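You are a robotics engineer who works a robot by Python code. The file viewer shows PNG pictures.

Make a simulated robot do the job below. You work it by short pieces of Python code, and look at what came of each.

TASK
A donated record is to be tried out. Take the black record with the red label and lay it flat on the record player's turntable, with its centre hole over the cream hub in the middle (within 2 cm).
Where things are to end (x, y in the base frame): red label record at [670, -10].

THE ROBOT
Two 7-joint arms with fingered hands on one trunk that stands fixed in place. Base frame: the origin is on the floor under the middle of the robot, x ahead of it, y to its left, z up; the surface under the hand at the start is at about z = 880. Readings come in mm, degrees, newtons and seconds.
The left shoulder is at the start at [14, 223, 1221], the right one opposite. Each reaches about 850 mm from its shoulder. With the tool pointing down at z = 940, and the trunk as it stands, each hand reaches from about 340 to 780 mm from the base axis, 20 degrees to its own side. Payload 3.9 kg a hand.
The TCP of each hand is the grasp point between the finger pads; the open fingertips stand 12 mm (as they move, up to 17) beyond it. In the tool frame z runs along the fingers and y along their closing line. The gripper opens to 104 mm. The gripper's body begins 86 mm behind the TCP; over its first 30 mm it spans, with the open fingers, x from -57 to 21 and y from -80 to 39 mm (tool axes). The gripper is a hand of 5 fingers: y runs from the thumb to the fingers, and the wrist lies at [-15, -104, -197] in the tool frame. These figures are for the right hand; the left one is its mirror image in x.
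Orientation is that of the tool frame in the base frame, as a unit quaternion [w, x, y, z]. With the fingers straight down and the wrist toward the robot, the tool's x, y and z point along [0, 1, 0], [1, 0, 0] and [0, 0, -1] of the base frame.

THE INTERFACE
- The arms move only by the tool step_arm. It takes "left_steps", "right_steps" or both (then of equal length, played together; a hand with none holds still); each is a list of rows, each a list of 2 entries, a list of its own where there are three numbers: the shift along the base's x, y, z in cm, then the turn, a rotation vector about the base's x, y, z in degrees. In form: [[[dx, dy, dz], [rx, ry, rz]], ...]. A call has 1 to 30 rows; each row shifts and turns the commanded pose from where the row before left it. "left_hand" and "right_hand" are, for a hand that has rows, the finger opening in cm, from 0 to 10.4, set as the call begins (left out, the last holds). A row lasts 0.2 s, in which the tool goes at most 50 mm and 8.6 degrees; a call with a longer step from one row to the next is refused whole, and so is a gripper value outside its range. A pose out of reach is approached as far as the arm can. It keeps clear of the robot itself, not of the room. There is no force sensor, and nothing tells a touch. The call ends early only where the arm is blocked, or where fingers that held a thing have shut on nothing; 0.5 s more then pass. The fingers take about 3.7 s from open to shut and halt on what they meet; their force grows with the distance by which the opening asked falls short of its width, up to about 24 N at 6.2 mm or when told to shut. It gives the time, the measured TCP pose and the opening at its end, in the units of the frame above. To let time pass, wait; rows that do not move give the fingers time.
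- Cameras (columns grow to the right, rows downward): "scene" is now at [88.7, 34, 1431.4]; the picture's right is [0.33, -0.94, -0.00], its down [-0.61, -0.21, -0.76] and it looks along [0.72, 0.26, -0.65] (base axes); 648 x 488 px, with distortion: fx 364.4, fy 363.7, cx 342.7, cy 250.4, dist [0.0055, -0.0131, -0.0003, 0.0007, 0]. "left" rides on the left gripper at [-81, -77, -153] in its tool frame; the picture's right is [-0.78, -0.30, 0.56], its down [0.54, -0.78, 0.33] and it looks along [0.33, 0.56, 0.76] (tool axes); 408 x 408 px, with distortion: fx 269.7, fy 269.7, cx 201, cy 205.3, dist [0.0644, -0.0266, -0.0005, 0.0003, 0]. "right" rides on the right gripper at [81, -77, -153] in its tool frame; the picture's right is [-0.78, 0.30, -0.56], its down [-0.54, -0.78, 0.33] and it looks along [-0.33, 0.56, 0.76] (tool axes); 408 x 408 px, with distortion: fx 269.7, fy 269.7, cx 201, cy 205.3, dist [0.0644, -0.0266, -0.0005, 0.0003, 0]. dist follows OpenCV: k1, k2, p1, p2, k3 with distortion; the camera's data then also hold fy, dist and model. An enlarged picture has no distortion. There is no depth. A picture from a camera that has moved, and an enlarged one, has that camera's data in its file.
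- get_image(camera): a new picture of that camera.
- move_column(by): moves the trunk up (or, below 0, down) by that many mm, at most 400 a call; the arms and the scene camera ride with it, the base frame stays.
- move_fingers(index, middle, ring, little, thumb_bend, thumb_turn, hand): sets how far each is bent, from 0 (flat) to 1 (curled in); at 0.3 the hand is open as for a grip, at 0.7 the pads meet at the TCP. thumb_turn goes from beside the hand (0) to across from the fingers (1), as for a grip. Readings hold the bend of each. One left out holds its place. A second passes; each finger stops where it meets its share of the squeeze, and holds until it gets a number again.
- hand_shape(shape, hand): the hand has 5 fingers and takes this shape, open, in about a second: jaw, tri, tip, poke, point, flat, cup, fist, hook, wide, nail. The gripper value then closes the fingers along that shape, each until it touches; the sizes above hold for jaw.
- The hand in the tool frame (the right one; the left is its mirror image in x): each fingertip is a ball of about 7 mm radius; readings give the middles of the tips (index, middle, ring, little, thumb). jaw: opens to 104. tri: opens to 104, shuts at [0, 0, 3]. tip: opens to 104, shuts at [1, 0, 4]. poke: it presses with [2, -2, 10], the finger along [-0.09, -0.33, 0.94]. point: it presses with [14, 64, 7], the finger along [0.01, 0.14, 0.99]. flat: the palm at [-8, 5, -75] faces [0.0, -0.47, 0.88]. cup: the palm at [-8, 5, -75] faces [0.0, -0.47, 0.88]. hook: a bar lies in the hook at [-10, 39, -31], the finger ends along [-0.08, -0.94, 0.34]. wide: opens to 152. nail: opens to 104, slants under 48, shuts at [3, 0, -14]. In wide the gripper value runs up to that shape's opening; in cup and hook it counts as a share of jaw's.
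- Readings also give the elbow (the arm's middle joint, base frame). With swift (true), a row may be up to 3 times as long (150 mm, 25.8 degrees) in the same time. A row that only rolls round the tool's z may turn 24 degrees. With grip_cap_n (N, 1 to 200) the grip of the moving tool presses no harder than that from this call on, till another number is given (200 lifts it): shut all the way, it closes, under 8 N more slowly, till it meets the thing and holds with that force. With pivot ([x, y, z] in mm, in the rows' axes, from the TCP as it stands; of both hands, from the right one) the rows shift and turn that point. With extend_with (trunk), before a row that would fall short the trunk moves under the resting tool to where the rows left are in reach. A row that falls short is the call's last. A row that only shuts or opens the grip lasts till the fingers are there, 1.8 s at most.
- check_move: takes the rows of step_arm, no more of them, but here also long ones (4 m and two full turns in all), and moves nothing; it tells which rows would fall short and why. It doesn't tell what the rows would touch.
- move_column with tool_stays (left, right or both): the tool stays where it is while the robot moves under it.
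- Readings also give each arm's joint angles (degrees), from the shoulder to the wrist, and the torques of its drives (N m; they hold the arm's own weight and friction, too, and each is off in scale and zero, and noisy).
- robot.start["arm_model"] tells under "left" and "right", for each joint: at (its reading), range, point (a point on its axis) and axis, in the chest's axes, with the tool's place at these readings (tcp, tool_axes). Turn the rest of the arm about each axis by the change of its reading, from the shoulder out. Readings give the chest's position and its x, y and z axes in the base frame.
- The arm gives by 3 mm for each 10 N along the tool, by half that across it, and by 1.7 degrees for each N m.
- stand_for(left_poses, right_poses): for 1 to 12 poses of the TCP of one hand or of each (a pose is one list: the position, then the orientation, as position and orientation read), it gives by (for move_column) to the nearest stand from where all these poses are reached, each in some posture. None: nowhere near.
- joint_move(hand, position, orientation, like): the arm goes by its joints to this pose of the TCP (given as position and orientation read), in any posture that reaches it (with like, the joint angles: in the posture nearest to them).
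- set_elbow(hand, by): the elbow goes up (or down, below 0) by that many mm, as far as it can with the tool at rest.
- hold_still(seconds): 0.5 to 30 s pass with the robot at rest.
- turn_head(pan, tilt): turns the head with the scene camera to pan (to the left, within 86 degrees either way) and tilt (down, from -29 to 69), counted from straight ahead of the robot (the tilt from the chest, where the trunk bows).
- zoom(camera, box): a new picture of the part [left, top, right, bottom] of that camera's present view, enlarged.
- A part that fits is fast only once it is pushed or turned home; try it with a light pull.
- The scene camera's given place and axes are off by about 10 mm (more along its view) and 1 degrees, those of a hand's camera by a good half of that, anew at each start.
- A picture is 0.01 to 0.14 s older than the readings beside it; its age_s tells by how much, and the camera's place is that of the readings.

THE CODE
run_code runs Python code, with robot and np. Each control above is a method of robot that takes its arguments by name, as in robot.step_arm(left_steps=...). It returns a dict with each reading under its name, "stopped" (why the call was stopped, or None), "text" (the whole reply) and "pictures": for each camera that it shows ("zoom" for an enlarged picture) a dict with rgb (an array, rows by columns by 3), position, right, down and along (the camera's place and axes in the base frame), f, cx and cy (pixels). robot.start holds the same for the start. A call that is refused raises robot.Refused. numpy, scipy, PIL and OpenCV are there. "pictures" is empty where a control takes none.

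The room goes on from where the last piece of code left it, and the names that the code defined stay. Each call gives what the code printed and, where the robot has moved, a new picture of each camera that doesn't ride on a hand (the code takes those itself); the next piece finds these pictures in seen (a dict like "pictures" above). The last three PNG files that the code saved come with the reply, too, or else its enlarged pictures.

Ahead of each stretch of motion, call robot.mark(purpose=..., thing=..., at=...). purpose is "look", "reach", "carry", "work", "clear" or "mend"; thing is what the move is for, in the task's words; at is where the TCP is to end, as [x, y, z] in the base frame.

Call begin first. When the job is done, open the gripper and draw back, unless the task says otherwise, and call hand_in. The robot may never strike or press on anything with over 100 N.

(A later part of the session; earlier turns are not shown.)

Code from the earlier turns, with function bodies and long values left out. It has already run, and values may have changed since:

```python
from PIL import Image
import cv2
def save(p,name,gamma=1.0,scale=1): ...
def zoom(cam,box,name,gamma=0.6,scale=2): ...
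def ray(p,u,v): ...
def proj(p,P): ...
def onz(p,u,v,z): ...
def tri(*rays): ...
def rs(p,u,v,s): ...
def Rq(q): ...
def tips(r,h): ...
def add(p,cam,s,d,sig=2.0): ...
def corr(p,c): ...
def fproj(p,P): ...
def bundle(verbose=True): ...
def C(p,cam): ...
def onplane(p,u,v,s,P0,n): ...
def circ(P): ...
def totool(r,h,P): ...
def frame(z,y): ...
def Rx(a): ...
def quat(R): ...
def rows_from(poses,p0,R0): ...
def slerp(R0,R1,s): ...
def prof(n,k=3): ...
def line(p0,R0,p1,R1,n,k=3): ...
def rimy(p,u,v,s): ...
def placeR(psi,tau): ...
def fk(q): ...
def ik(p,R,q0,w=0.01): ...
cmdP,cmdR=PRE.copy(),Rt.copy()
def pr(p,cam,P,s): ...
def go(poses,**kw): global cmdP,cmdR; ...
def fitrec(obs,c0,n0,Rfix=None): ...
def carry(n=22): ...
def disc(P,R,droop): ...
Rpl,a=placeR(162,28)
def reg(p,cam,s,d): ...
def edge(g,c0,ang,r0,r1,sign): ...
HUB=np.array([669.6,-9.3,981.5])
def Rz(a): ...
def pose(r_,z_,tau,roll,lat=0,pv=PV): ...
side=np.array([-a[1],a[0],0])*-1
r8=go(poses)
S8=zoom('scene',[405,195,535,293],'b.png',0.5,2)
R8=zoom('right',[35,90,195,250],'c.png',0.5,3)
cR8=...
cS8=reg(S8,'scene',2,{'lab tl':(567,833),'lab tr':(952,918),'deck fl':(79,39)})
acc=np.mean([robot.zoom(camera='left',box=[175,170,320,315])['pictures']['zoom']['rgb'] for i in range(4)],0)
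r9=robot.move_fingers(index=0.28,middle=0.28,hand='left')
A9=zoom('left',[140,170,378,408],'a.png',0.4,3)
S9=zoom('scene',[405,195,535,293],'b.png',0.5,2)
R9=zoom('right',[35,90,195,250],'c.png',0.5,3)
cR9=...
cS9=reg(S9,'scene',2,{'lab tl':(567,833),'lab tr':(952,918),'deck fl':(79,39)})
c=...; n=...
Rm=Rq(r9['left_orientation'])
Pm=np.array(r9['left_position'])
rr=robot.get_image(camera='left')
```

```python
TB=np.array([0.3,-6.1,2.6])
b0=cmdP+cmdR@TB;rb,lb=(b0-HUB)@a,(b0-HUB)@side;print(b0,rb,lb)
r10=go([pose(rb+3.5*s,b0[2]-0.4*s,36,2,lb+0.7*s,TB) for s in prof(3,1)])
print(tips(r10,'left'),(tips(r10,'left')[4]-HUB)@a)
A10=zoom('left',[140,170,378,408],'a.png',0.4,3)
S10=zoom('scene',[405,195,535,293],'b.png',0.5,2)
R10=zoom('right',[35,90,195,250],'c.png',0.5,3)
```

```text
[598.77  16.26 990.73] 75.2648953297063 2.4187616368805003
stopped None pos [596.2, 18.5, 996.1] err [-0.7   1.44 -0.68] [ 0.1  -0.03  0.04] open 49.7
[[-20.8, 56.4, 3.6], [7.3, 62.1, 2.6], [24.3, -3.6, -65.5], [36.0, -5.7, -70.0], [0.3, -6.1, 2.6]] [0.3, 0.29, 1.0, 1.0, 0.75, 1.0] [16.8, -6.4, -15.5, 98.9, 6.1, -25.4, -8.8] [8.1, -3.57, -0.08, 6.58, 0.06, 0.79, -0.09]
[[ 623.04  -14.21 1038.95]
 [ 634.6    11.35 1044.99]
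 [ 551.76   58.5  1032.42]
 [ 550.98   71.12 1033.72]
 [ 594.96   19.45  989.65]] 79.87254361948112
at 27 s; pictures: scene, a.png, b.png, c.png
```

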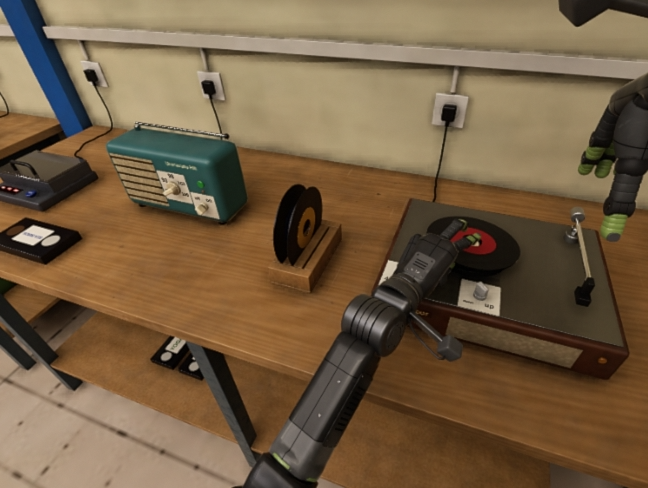

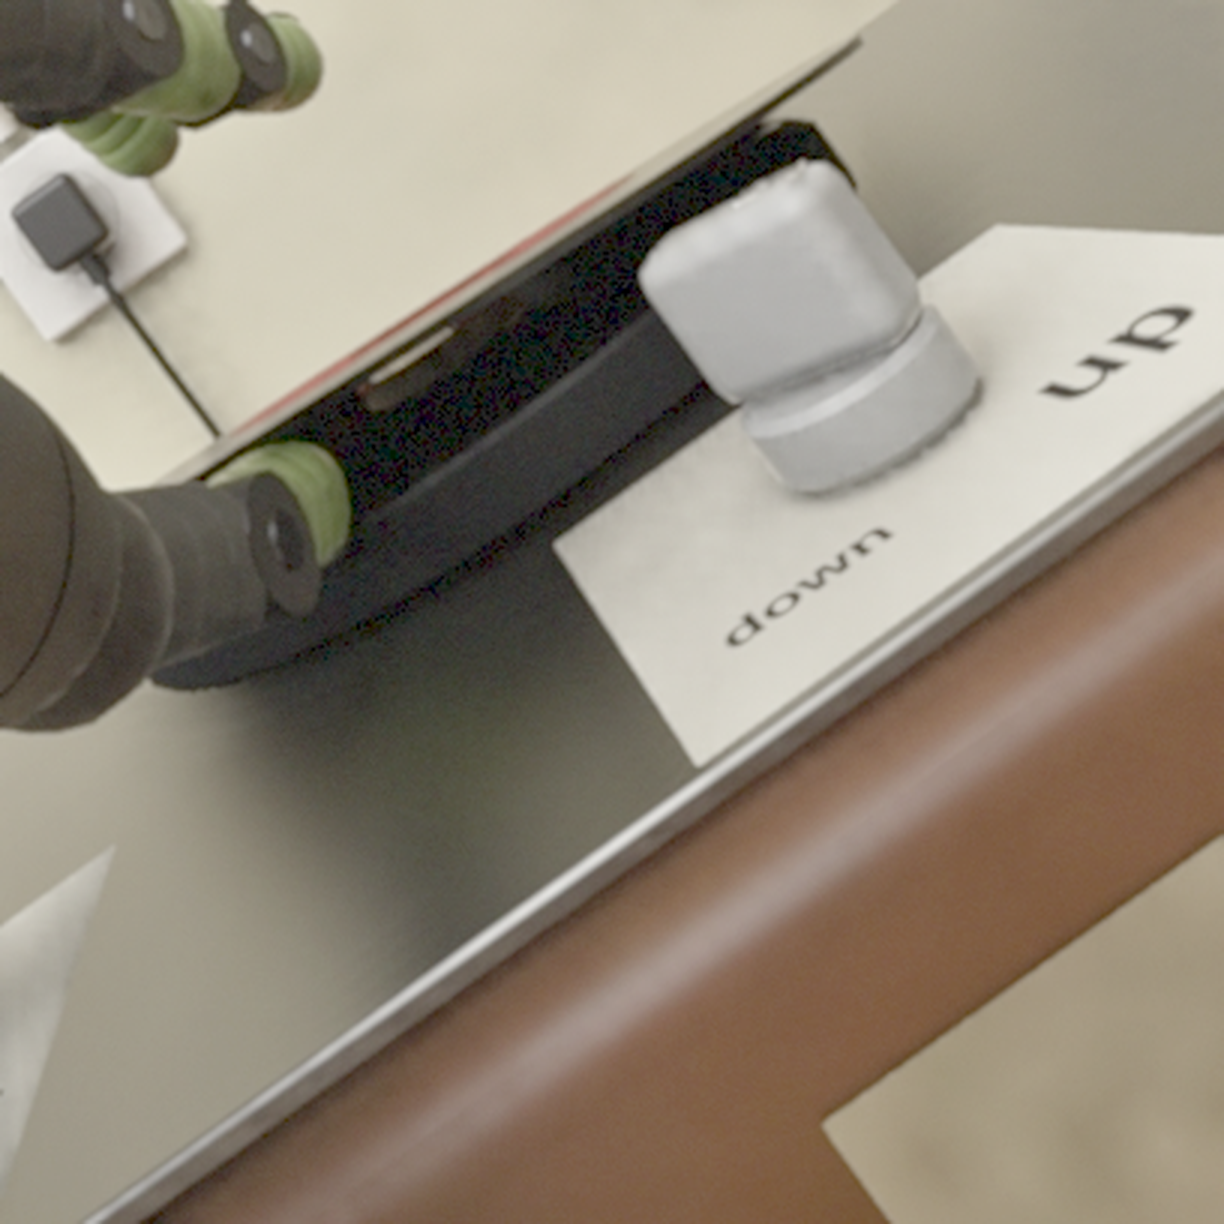

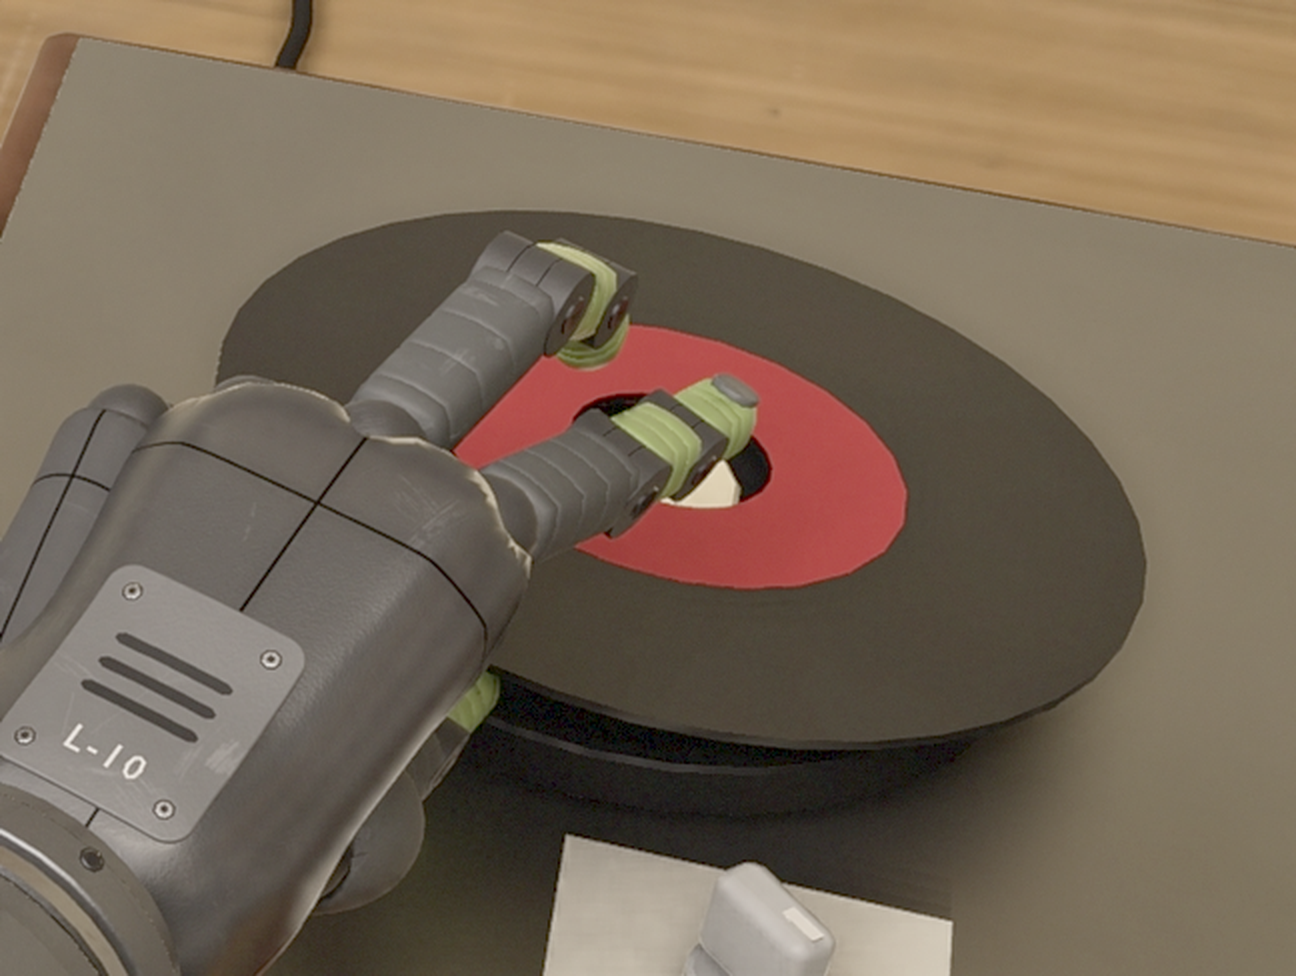

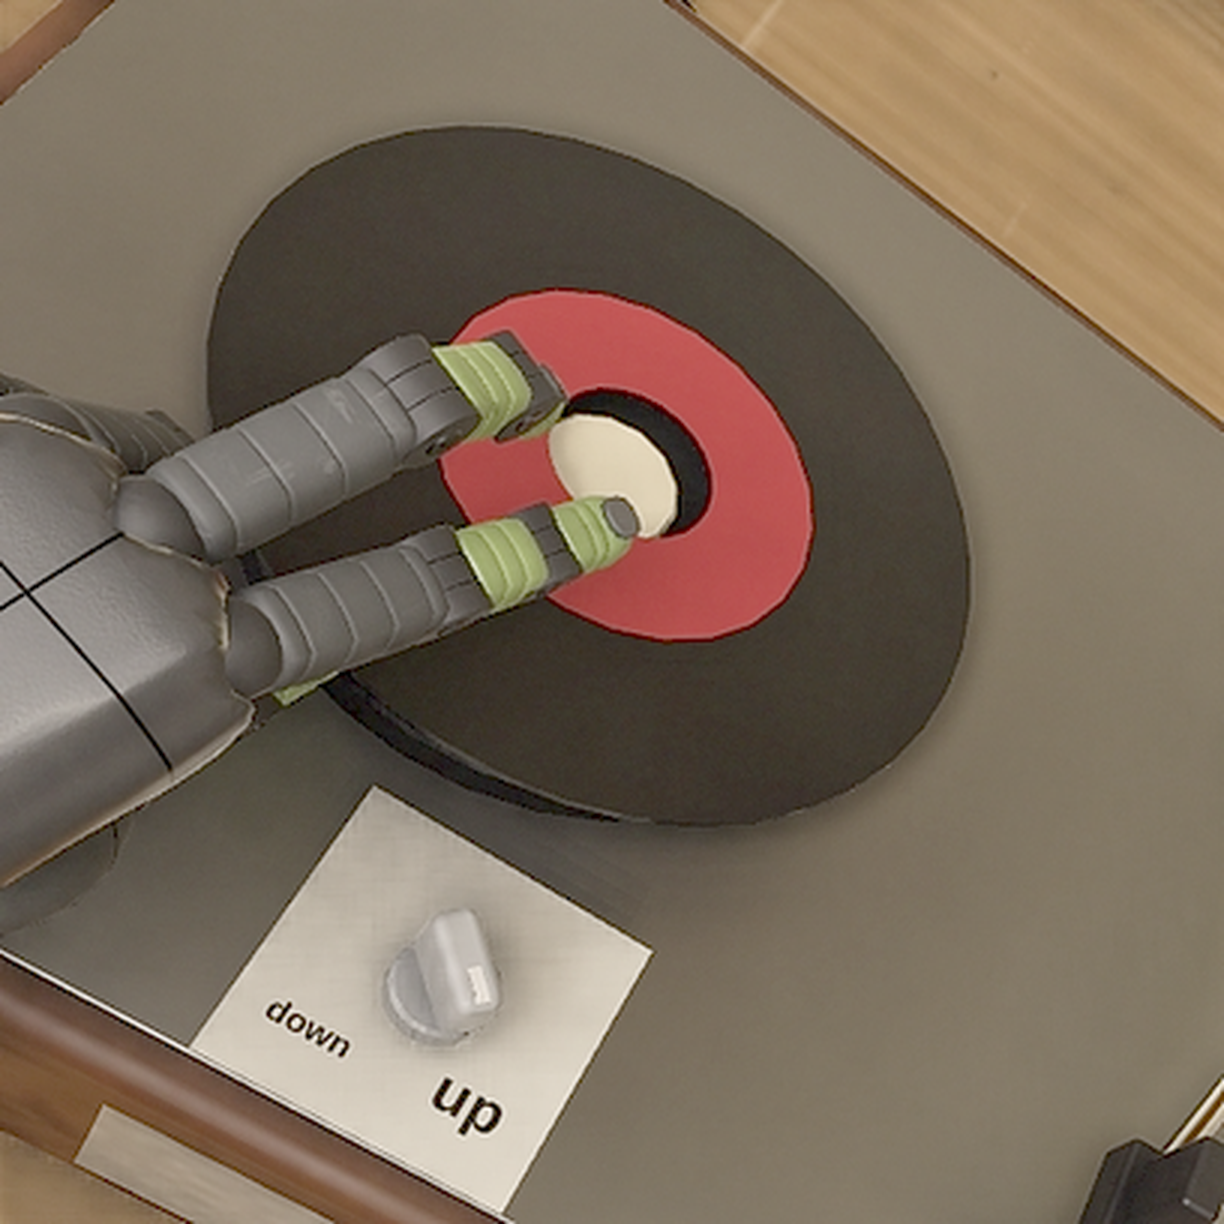

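```python
robot.mark(purpose='mend',thing='black record with the red label',at=[591,19,987])
r11=robot.move_fingers(index=0.675,middle=0.675,hand='left')
print(r11['stopped'],r11['left_position'],np.array(r11['left_position'])-cmdP,r11['left_fingertips'],r11['left_bend'],r11['left_joint torques']);print(tips(r11,'left'))
```

```text
None [596.2, 18.6, 996.2] [-0.7   1.54 -0.58] [[-6.0, 16.3, 5.5], [11.1, 23.1, 5.8], [24.3, -3.6, -65.5], [36.0, -5.7, -70.0], [-0.7, -4.1, 2.2]] [0.61, 0.57, 1.0, 1.0, 0.74, 1.0] [8.46, -3.98, -0.15, 6.46, -0.09, 0.82, -0.07]
[[ 607.39    8.05 1005.96]
 [ 616.95   22.66 1011.8 ]
 [ 551.76   58.6  1032.52]
 [ 550.98   71.22 1033.82]
 [ 595.42   18.28  991.57]]
at 28 s; pictures: scene
```

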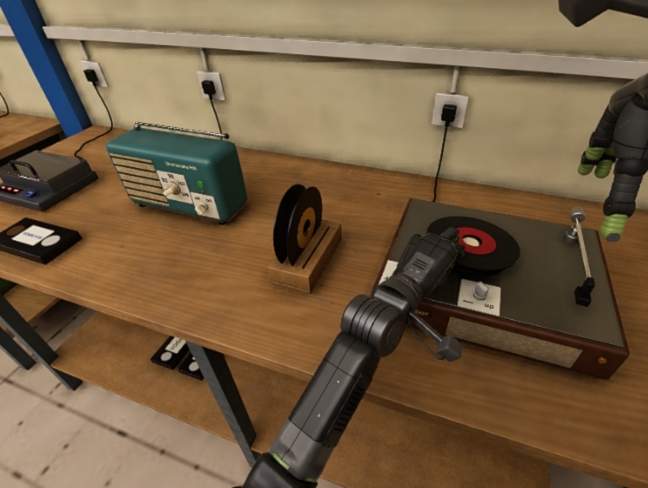

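```python
A11=zoom('left',[140,170,378,408],'a.png',0.4,3)
S11=zoom('scene',[405,195,535,293],'b.png',0.5,2)
R11=zoom('right',[35,90,195,250],'c.png',0.5,3)
ck=robot.check_move(left_steps=[[[0,0,0],[0,0,0]]]);print(ck['text'],[k for k in ck])
```

```text
every row is in reach
left fingertips at the last pose, as now bent (base frame): [[608.0, 7.0, 1005.0], [618.0, 21.0, 1012.0], [553.0, 58.0, 1032.0], [552.0, 70.0, 1034.0], [597.0, 18.0, 990.0]] ['stopped', 'text', 'every row is in reach', 'left fingertips at the last pose, as now bent (base frame)', 'pictures']
at 28 s; pictures: scene, a.png, b.png, c.png
```

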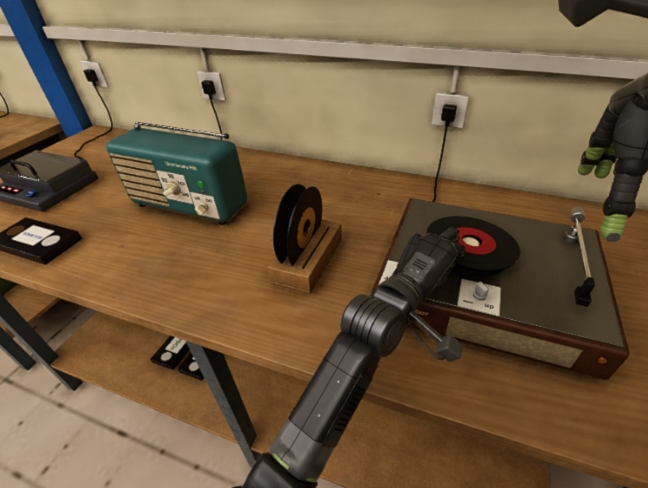

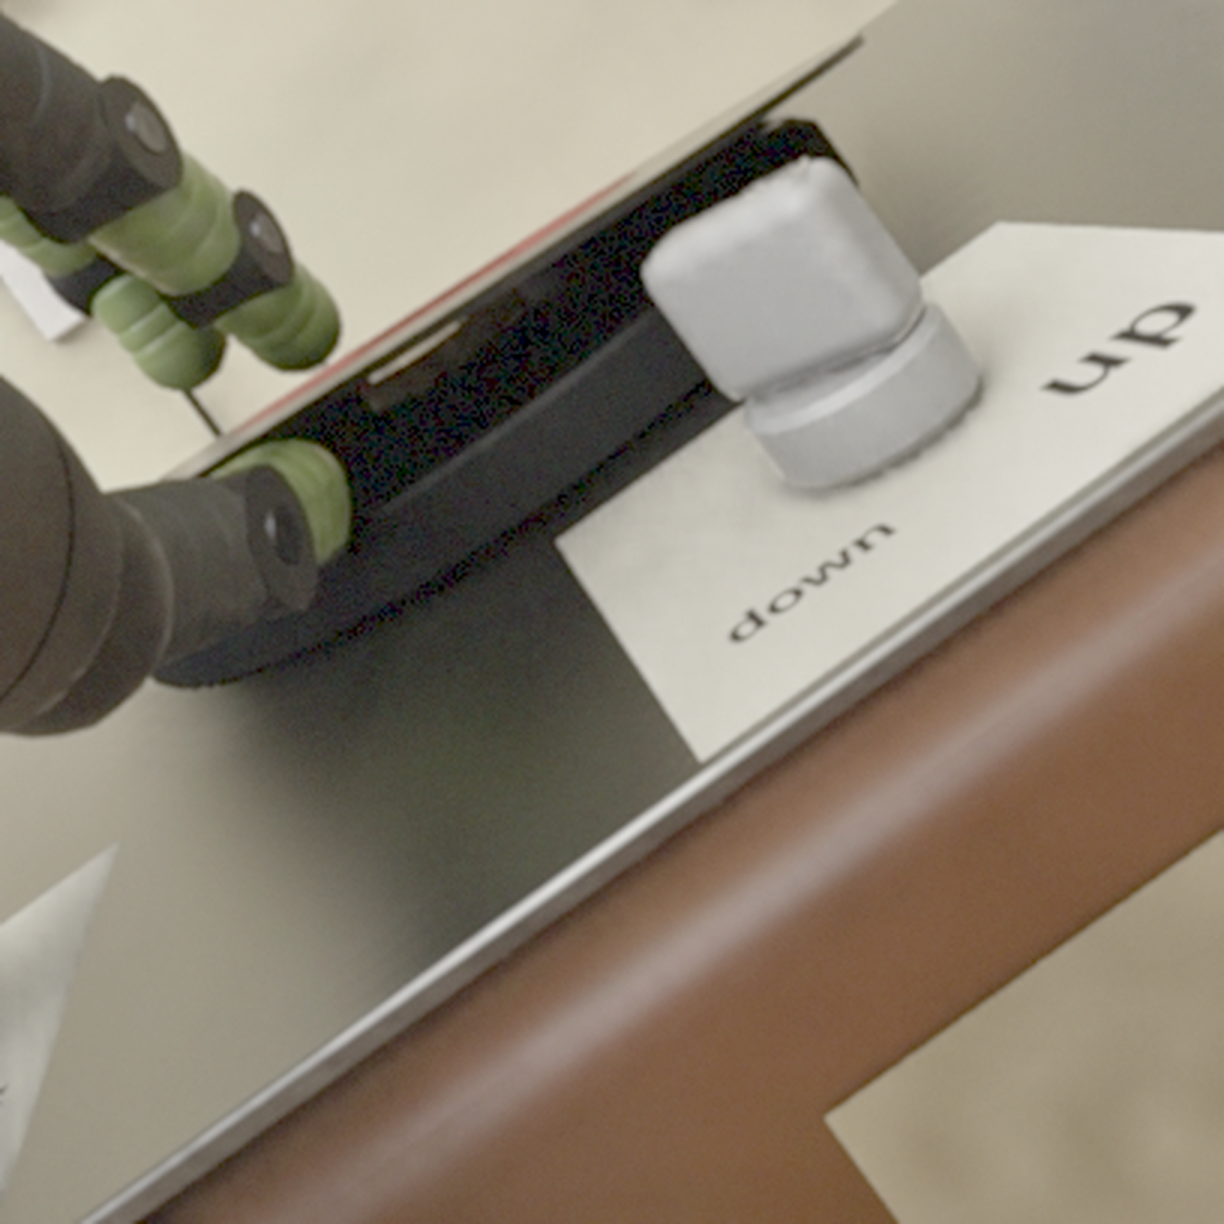

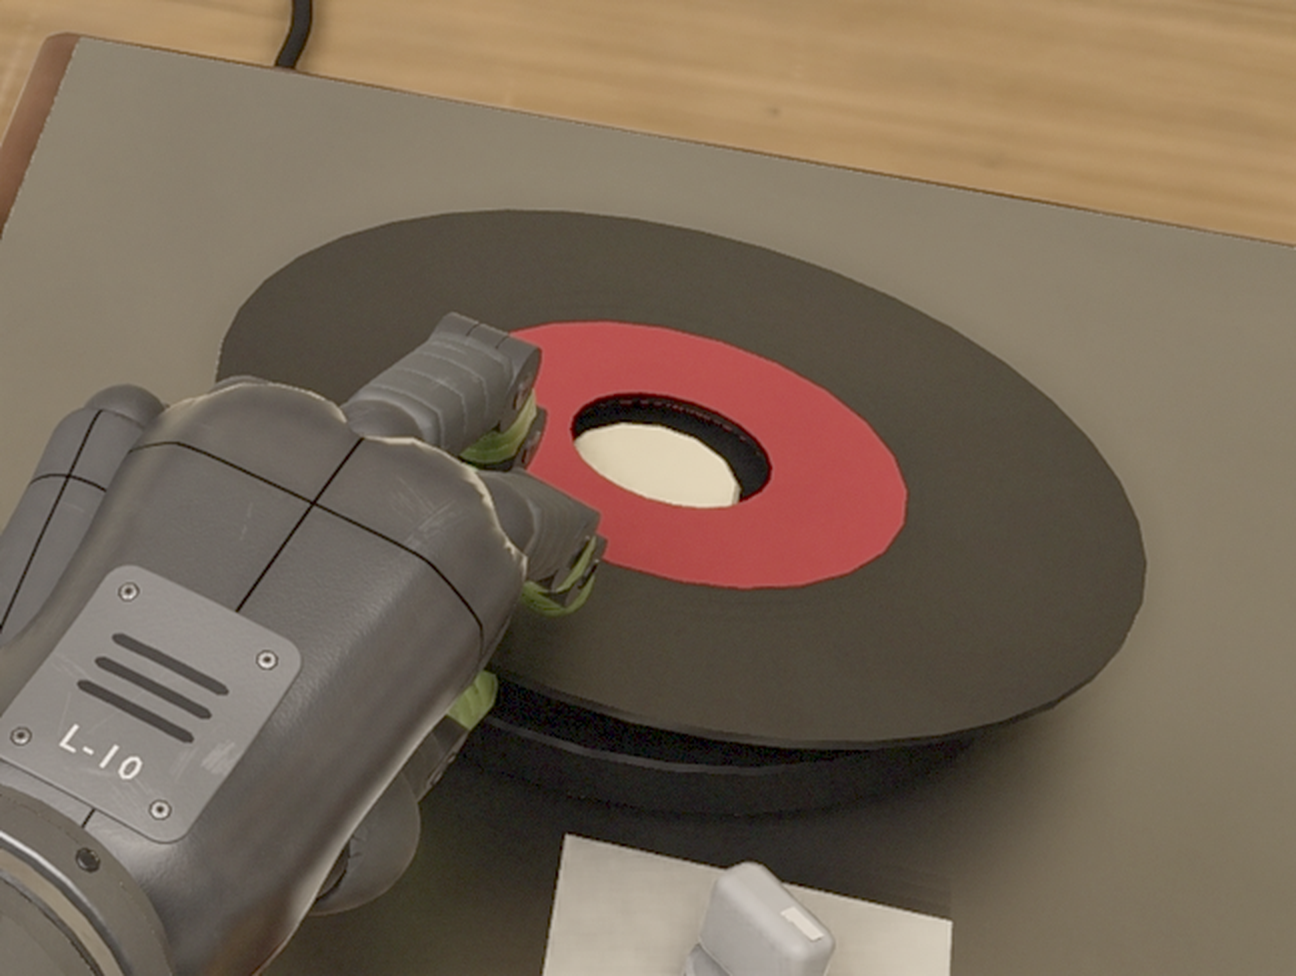

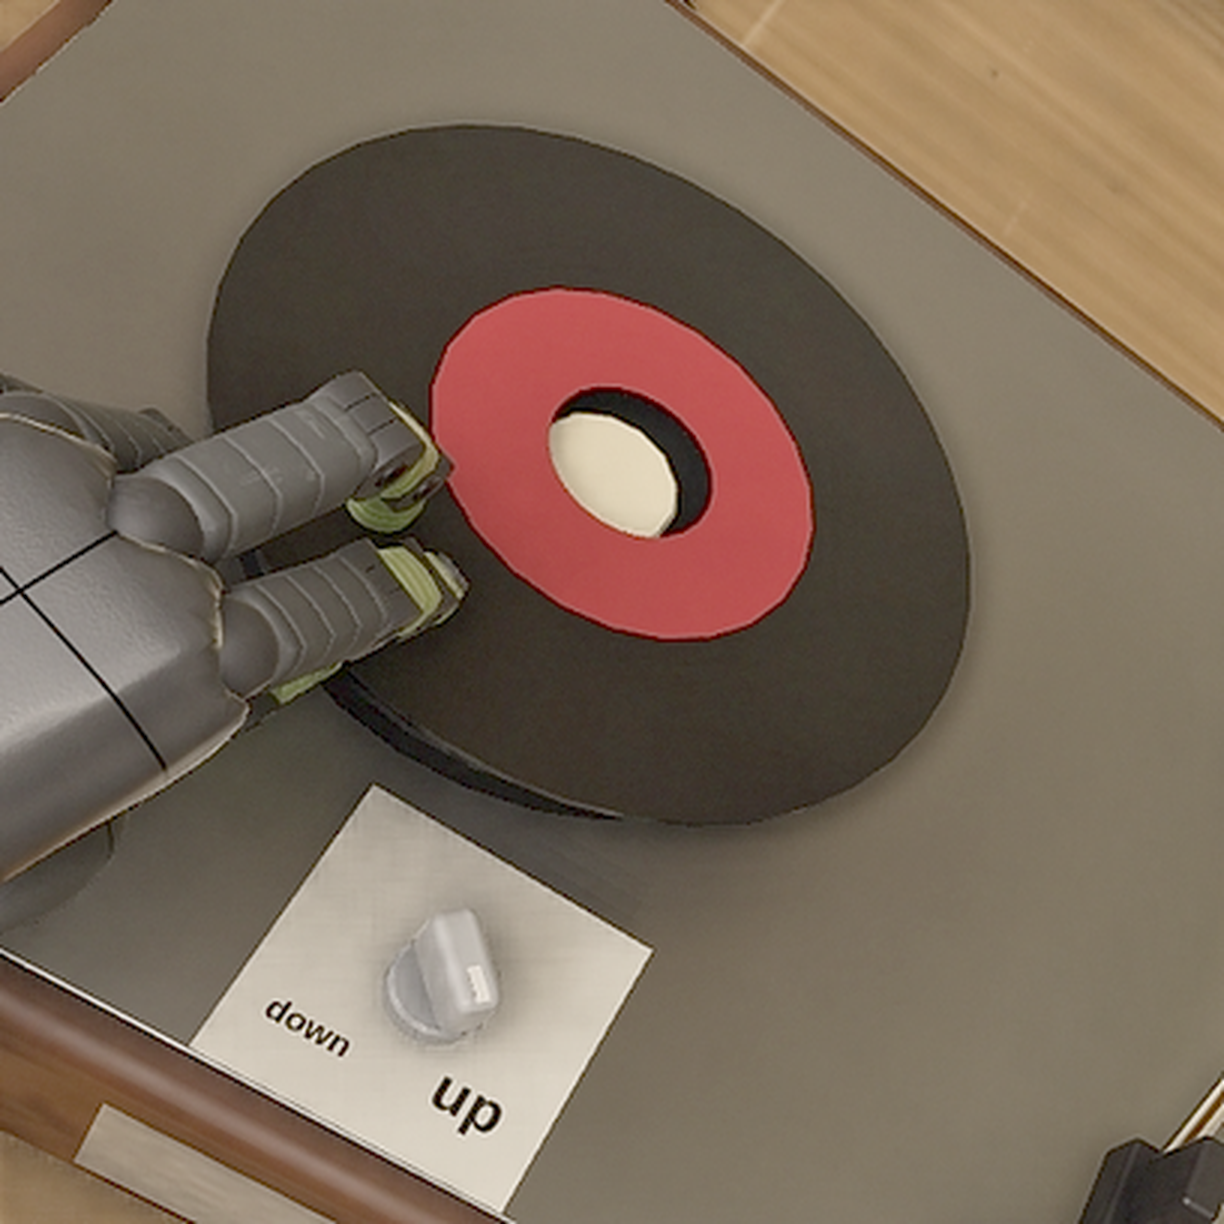

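```python
r12=robot.hold_still(seconds=0.6)
print(r12['stopped'],r12['left_position'],np.array(r12['left_position'])-cmdP,r12['left_fingertips'],r12['left_bend'],r12['left_joint torques']);print(tips(r12,'left'))
def look():
    return zoom('left',[140,170,378,408],'a.png',0.4,3),zoom('scene',[405,195,535,293],'b.png',0.5,2),zoom('right',[35,90,195,250],'c.png',0.5,3)
def corner(p,s,uv):
    g=cv2.cvtColor(p['rgb'],cv2.COLOR_RGB2GRAY).astype(np.float32)
    q=np.array([[(np.array(uv)+.5)/s-.5]],np.float32)
    q=cv2.cornerSubPix(g,q,(5,5),(-1,-1),(3,40,0.001))[0,0];return tuple((q+.5)*s-.5)
def redring(p,s):
    f=cv2.resize(p['rgb'],None,fx=s,fy=s,interpolation=cv2.INTER_CUBIC).astype(float);d=f[...,0]-f[...,1]
    m=(d>40)&(f[...,1]<0.35*f[...,0]);lev=np.median(d[m]);m=((d>lev*0.53)&(f[...,1]<0.55*f[...,0])).astype(np.uint8)
    cs,h=cv2.findContours(m,cv2.RETR_CCOMP,cv2.CHAIN_APPROX_NONE);i=max(range(len(cs)),key=lambda k:cv2.contourArea(cs[k]))
    kids=[k for k in range(len(cs)) if h[0,k,3]==i];j=max(kids,key=lambda k:cv2.contourArea(cs[k]))
    return cs[i][:,0].astype(float),cs[j][:,0].astype(float)
def measure(S,R):
    cR_=reg(R,'right',3,{k:corner(R,3,v) for k,v in {'lab tl':(374,784),'lab tr':(653,950),'lab bl':(191,1045),'grill tl':(104,1105)}.items()}|{'hub':tuple(np.array(corner(R,3,(374,784)))+[229,-306])})
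    cS_=reg(S,'scene',2,{k:corner(S,2,v) for k,v in {'lab tl':(567,833),'lab tr':(952,918)}.items()}|{'hub':tuple(np.array(corner(S,2,(567,833)))+[79,-356])})
    oR,hR=redring(R,3);oS,hS=redring(S,2)
    oR=oR[oR[:,0]>oR[:,0].min()+90][::35];oS=oS[oS[:,0]>640][::35]
    c,n=fitrec([(cR_,3,hR[::25],'hole',1.6),(cS_,2,hS[::25],'hole',1.6),(cR_,3,oR,'label',1.6),(cS_,2,oS,'label',1.6)],[671,-10,988],[0.05,-0.02,0.99],True)
    print('offset radial',((c-HUB)@a).round(1),'lat',((c-HUB)@side).round(1),'tilt',np.degrees(n@a).round(1),np.degrees(n@side).round(1));return c,n
A12,S12,R12=look()
measure(S8,R8);measure(S11,R11);c,n=measure(S12,R12)
for P in tips(r12,'left')[[0,1,4]]:
    d=P-c;print('   off plane',round(d@n,1),'radial',np.linalg.norm(d-n*(d@n)).round(1),'from hub',((P-HUB)@a).round(1),((P-HUB)@side).round(1))
```

```text
None [597.4, 18.0, 996.9] [0.5  0.94 0.12] [[-5.3, 9.9, 3.2], [11.2, 11.5, 3.5], [24.3, -3.6, -65.5], [36.0, -5.7, -70.0], [-0.2, -5.7, 3.2]] [0.69, 0.67, 1.0, 1.0, 0.72, 1.0] [7.69, -3.89, -0.14, 5.45, -0.11, 0.43, -0.09]
[[ 603.53   10.04 1002.85]
 [ 610.1    25.18 1004.46]
 [ 553.14   58.13 1033.29]
 [ 552.4    70.75 1034.59]
 [ 596.67   18.25  990.41]]
reg right [ 0.26 -0.94  1.74  0.11  0.07 -0.12] 5.0
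reg scene [ 0.04 -0.07  0.05 -0.04  0.03 -0.03] 0.6
centre [671.43  -8.09 988.91] normal [11.4 -1.1 99.3] R 87.3 rms 0.52
offset radial -1.4 lat 1.7 tilt -6.4 1.4
reg right [ 0.17 -0.67  1.84  0.03  0.11 -0.22] 4.2
reg scene [ 0.   -0.04 -0.01 -0.03  0.02 -0.02] 0.4
centre [675.99 -11.52 988.82] normal [10.9 -4.  99.3] R 87.3 rms 0.53
offset radial -6.8 lat -0.1 tilt -6.7 -0.2
reg right [ 0.16 -0.68  1.95  0.03  0.11 -0.22] 4.2
reg scene [ 0.01 -0.06 -0.01 -0.03  0.02 -0.03] 0.4
centre [675.26 -11.38 988.64] normal [10.6 -3.5 99.4] R 87.3 rms 0.53
offset radial -6.0 lat -0.2 tilt -6.4 -0.0
   off plane 5.8 radial 76.0 from hub 68.8 -2.0
   off plane 7.5 radial 76.0 from hub 67.2 14.4
   off plane -7.6 radial 83.7 from hub 77.9 3.7
at 29 s; pictures: scene, a.png, b.png, c.png
```

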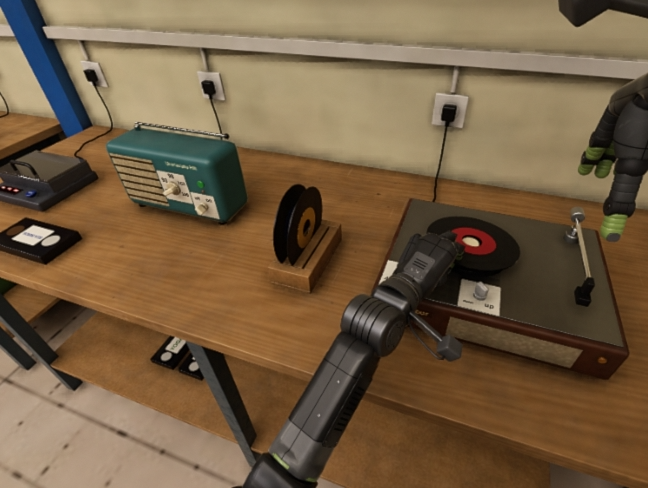

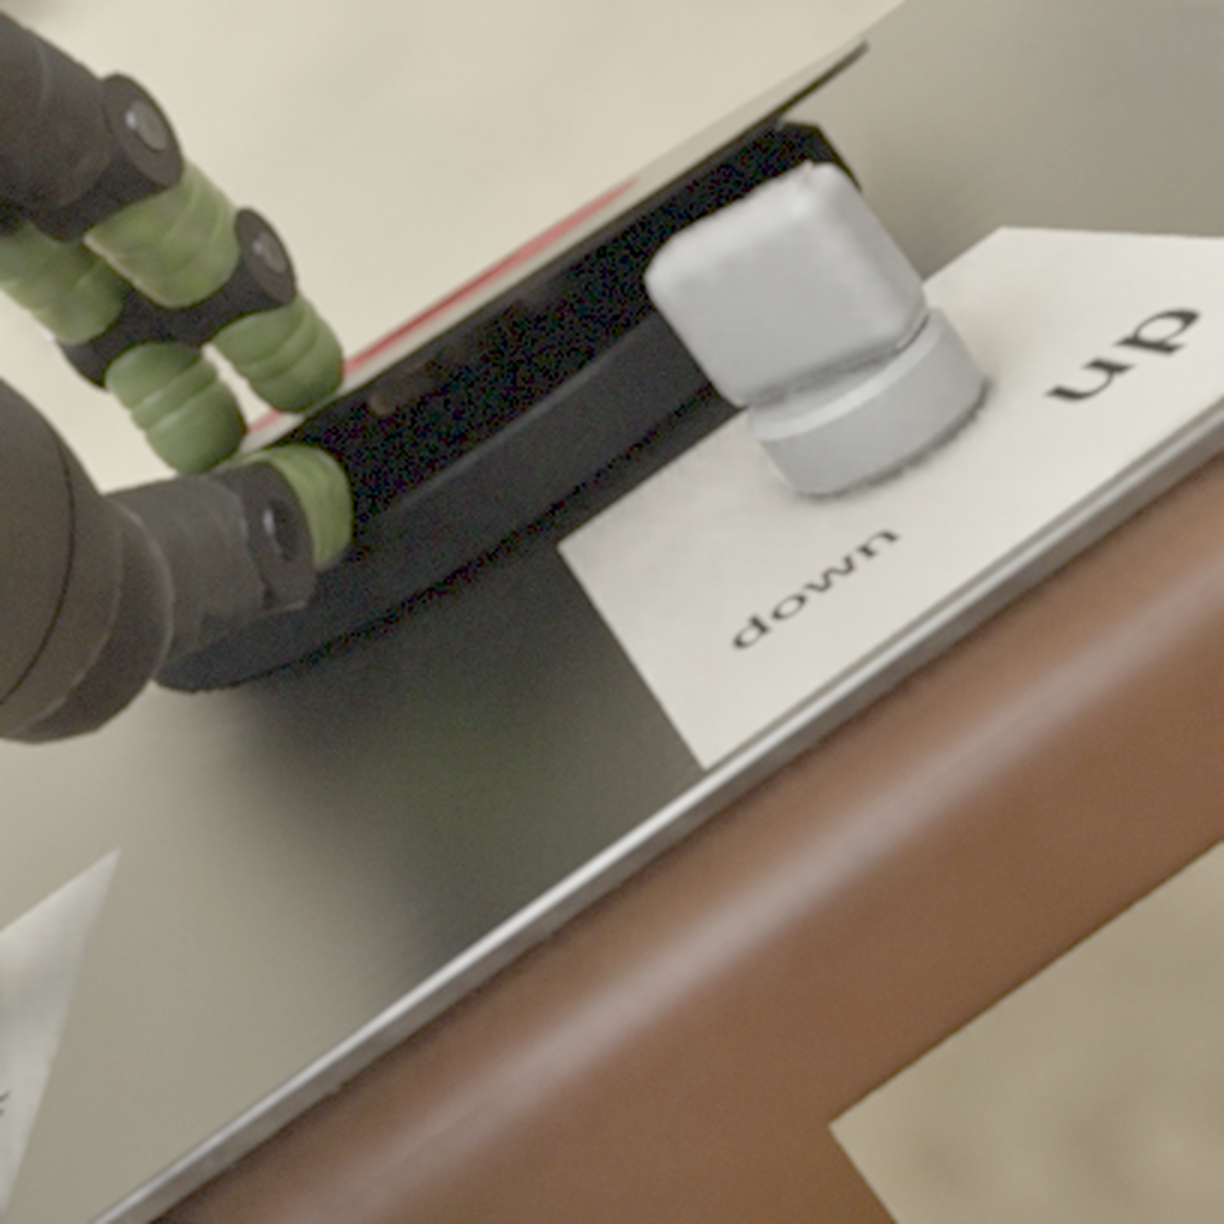

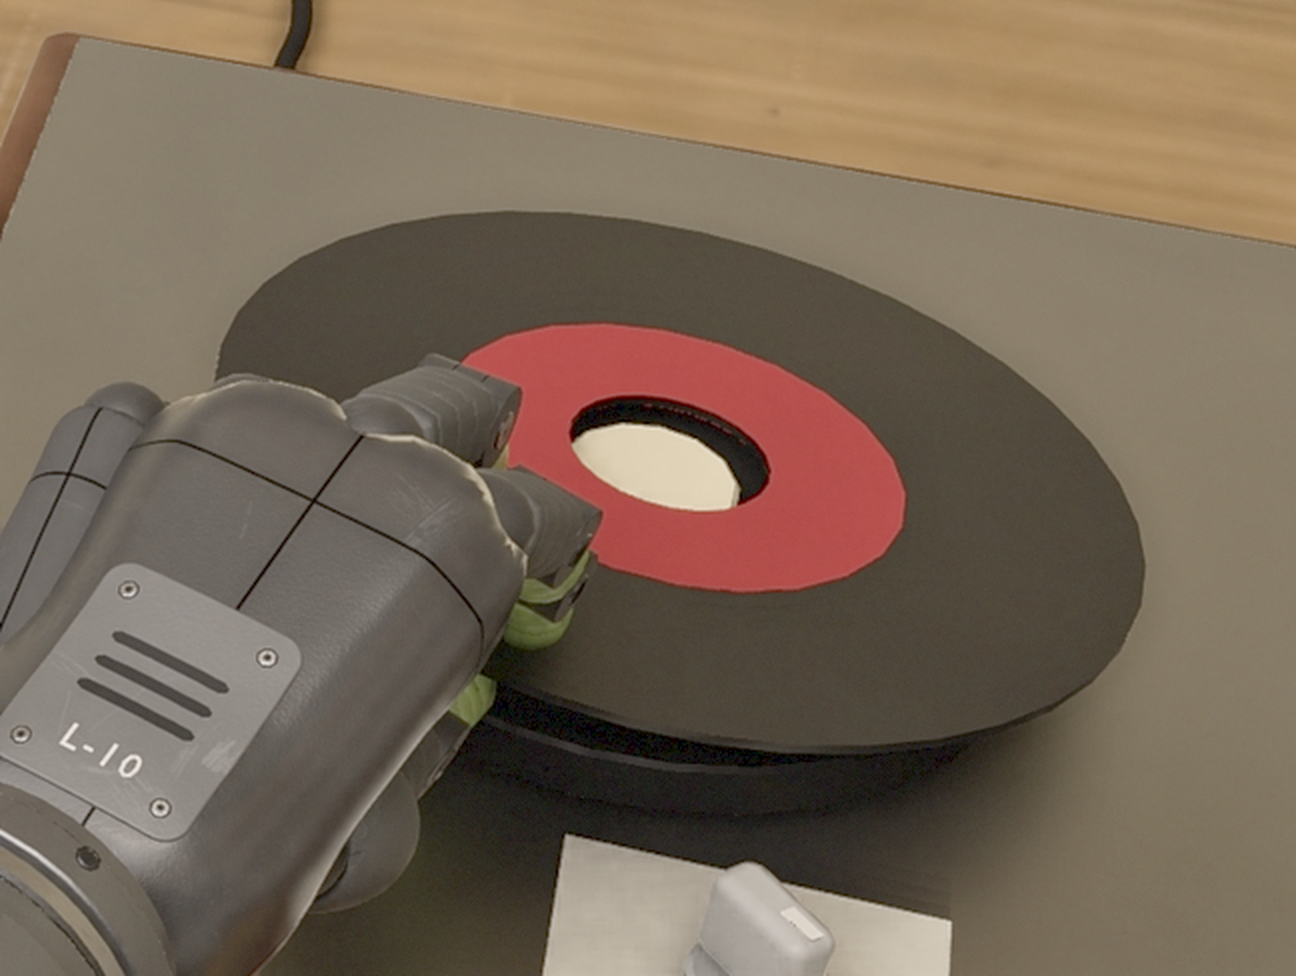

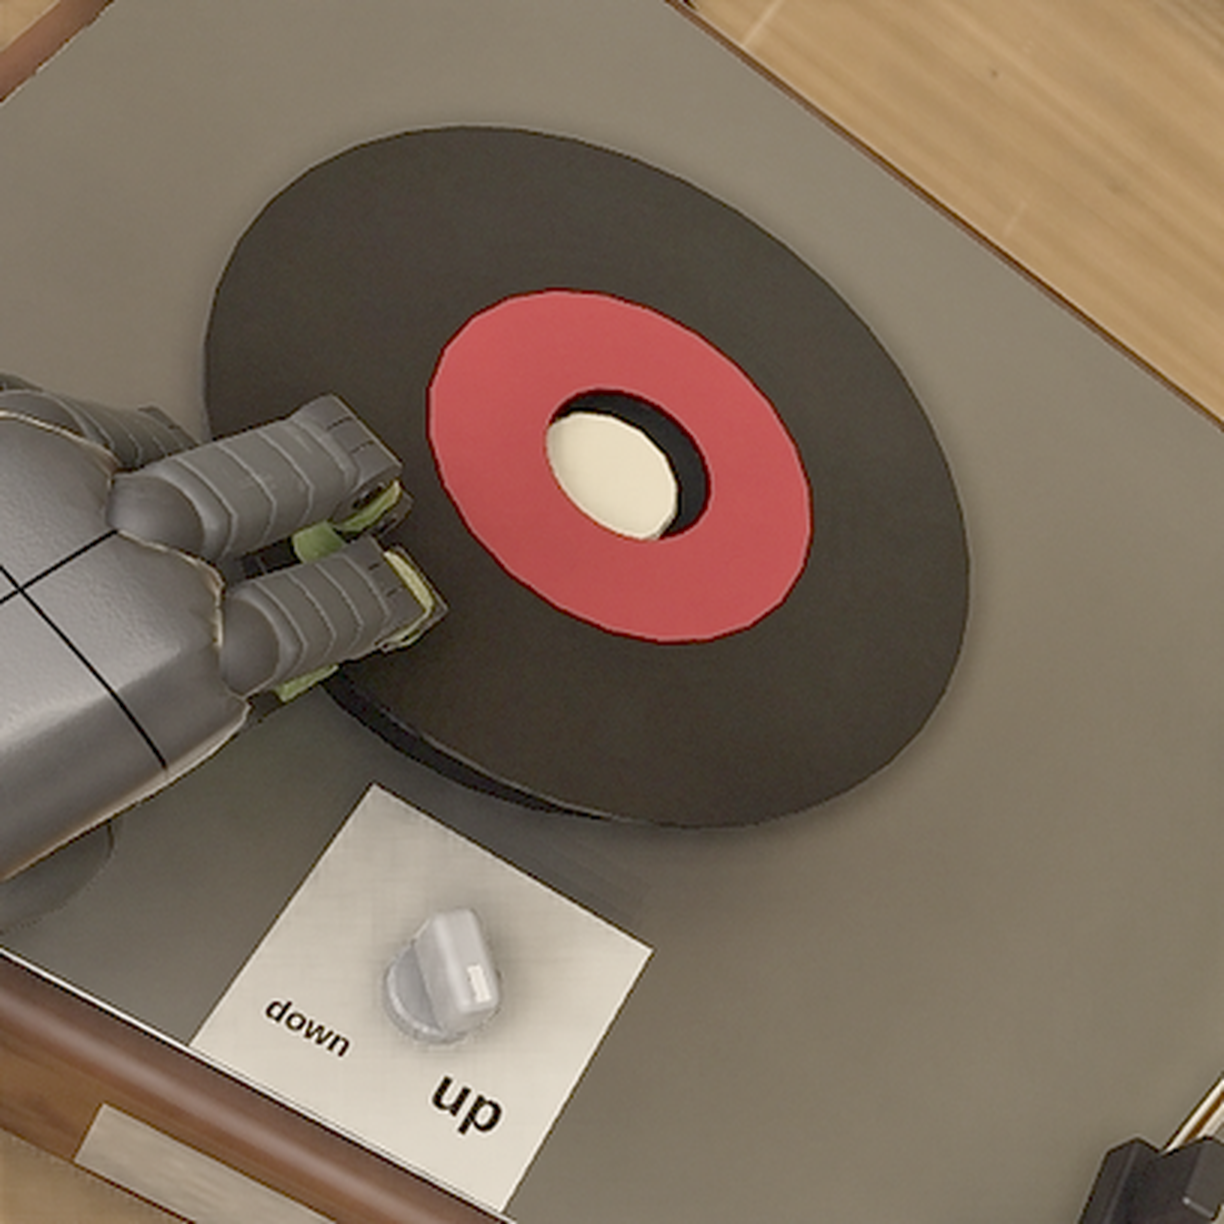

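```python
b0=cmdP+cmdR@TB;rb,lb=(b0-HUB)@a,(b0-HUB)@side;print(b0,rb,lb)
seq=[(1.2,0),(3.2,0),(4.8,0.5),(5.5,2.2),(5.8,4.6),(6.0,7),(6.1,9),(6.2,10)]
r13=go([pose(rb+dr,b0[2]-dz,36-0.4*dz,2,lb+0.8*min(1,dr/5),TB) for dr,dz in seq])
A13,S13,R13=look()
c,n=measure(S13,R13)
for P in tips(r13,'left')[[0,1,4]]:
    d=P-c;print(P,'   off plane',round(d@n,1),'radial',np.linalg.norm(d-n*(d@n)).round(1),'from hub',((P-HUB)@a).round(1),((P-HUB)@side).round(1))
```

```text
[595.65  18.01 990.33] 78.76489532970622 3.1187616368805275
stopped None pos [591.8, 21.1, 985.7] err [ 0.98  1.22 -1.16] [-0.02  0.11 -0.03] open 5.9
[[-5.4, 11.5, 3.2], [11.2, 11.5, 3.5], [24.3, -3.6, -65.5], [36.0, -5.7, -70.0], [1.0, -9.7, 3.2]] [0.67, 0.67, 1.0, 1.0, 0.71, 1.0] [15.8, -0.7, -20.4, 97.8, -3.7, -17.4, 6.3] [8.91, -3.59, 0.75, 7.44, -0.18, 1.14, -0.08]
reg right [ 0.21 -0.66  1.69  0.02  0.12 -0.21] 4.5
reg scene [-0.02 -0.02 -0.12 -0.02  0.02 -0.02] 0.5
centre [673.81 -10.83 989.36] normal [-3.1  4.9 99.8] R 87.3 rms 0.56
offset radial -4.5 lat -0.2 tilt 2.5 2.2
[598.3   12.89 993.58]    off plane 7.7 radial 78.9 from hub 74.7 -0.9
[603.97  28.5  993.9 ]    off plane 8.6 radial 79.8 from hub 74.1 15.7
[589.91  23.11 975.82]    off plane -9.3 radial 91.0 from hub 85.8 6.2
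at 32 s; pictures: scene, a.png, b.png, c.png
```

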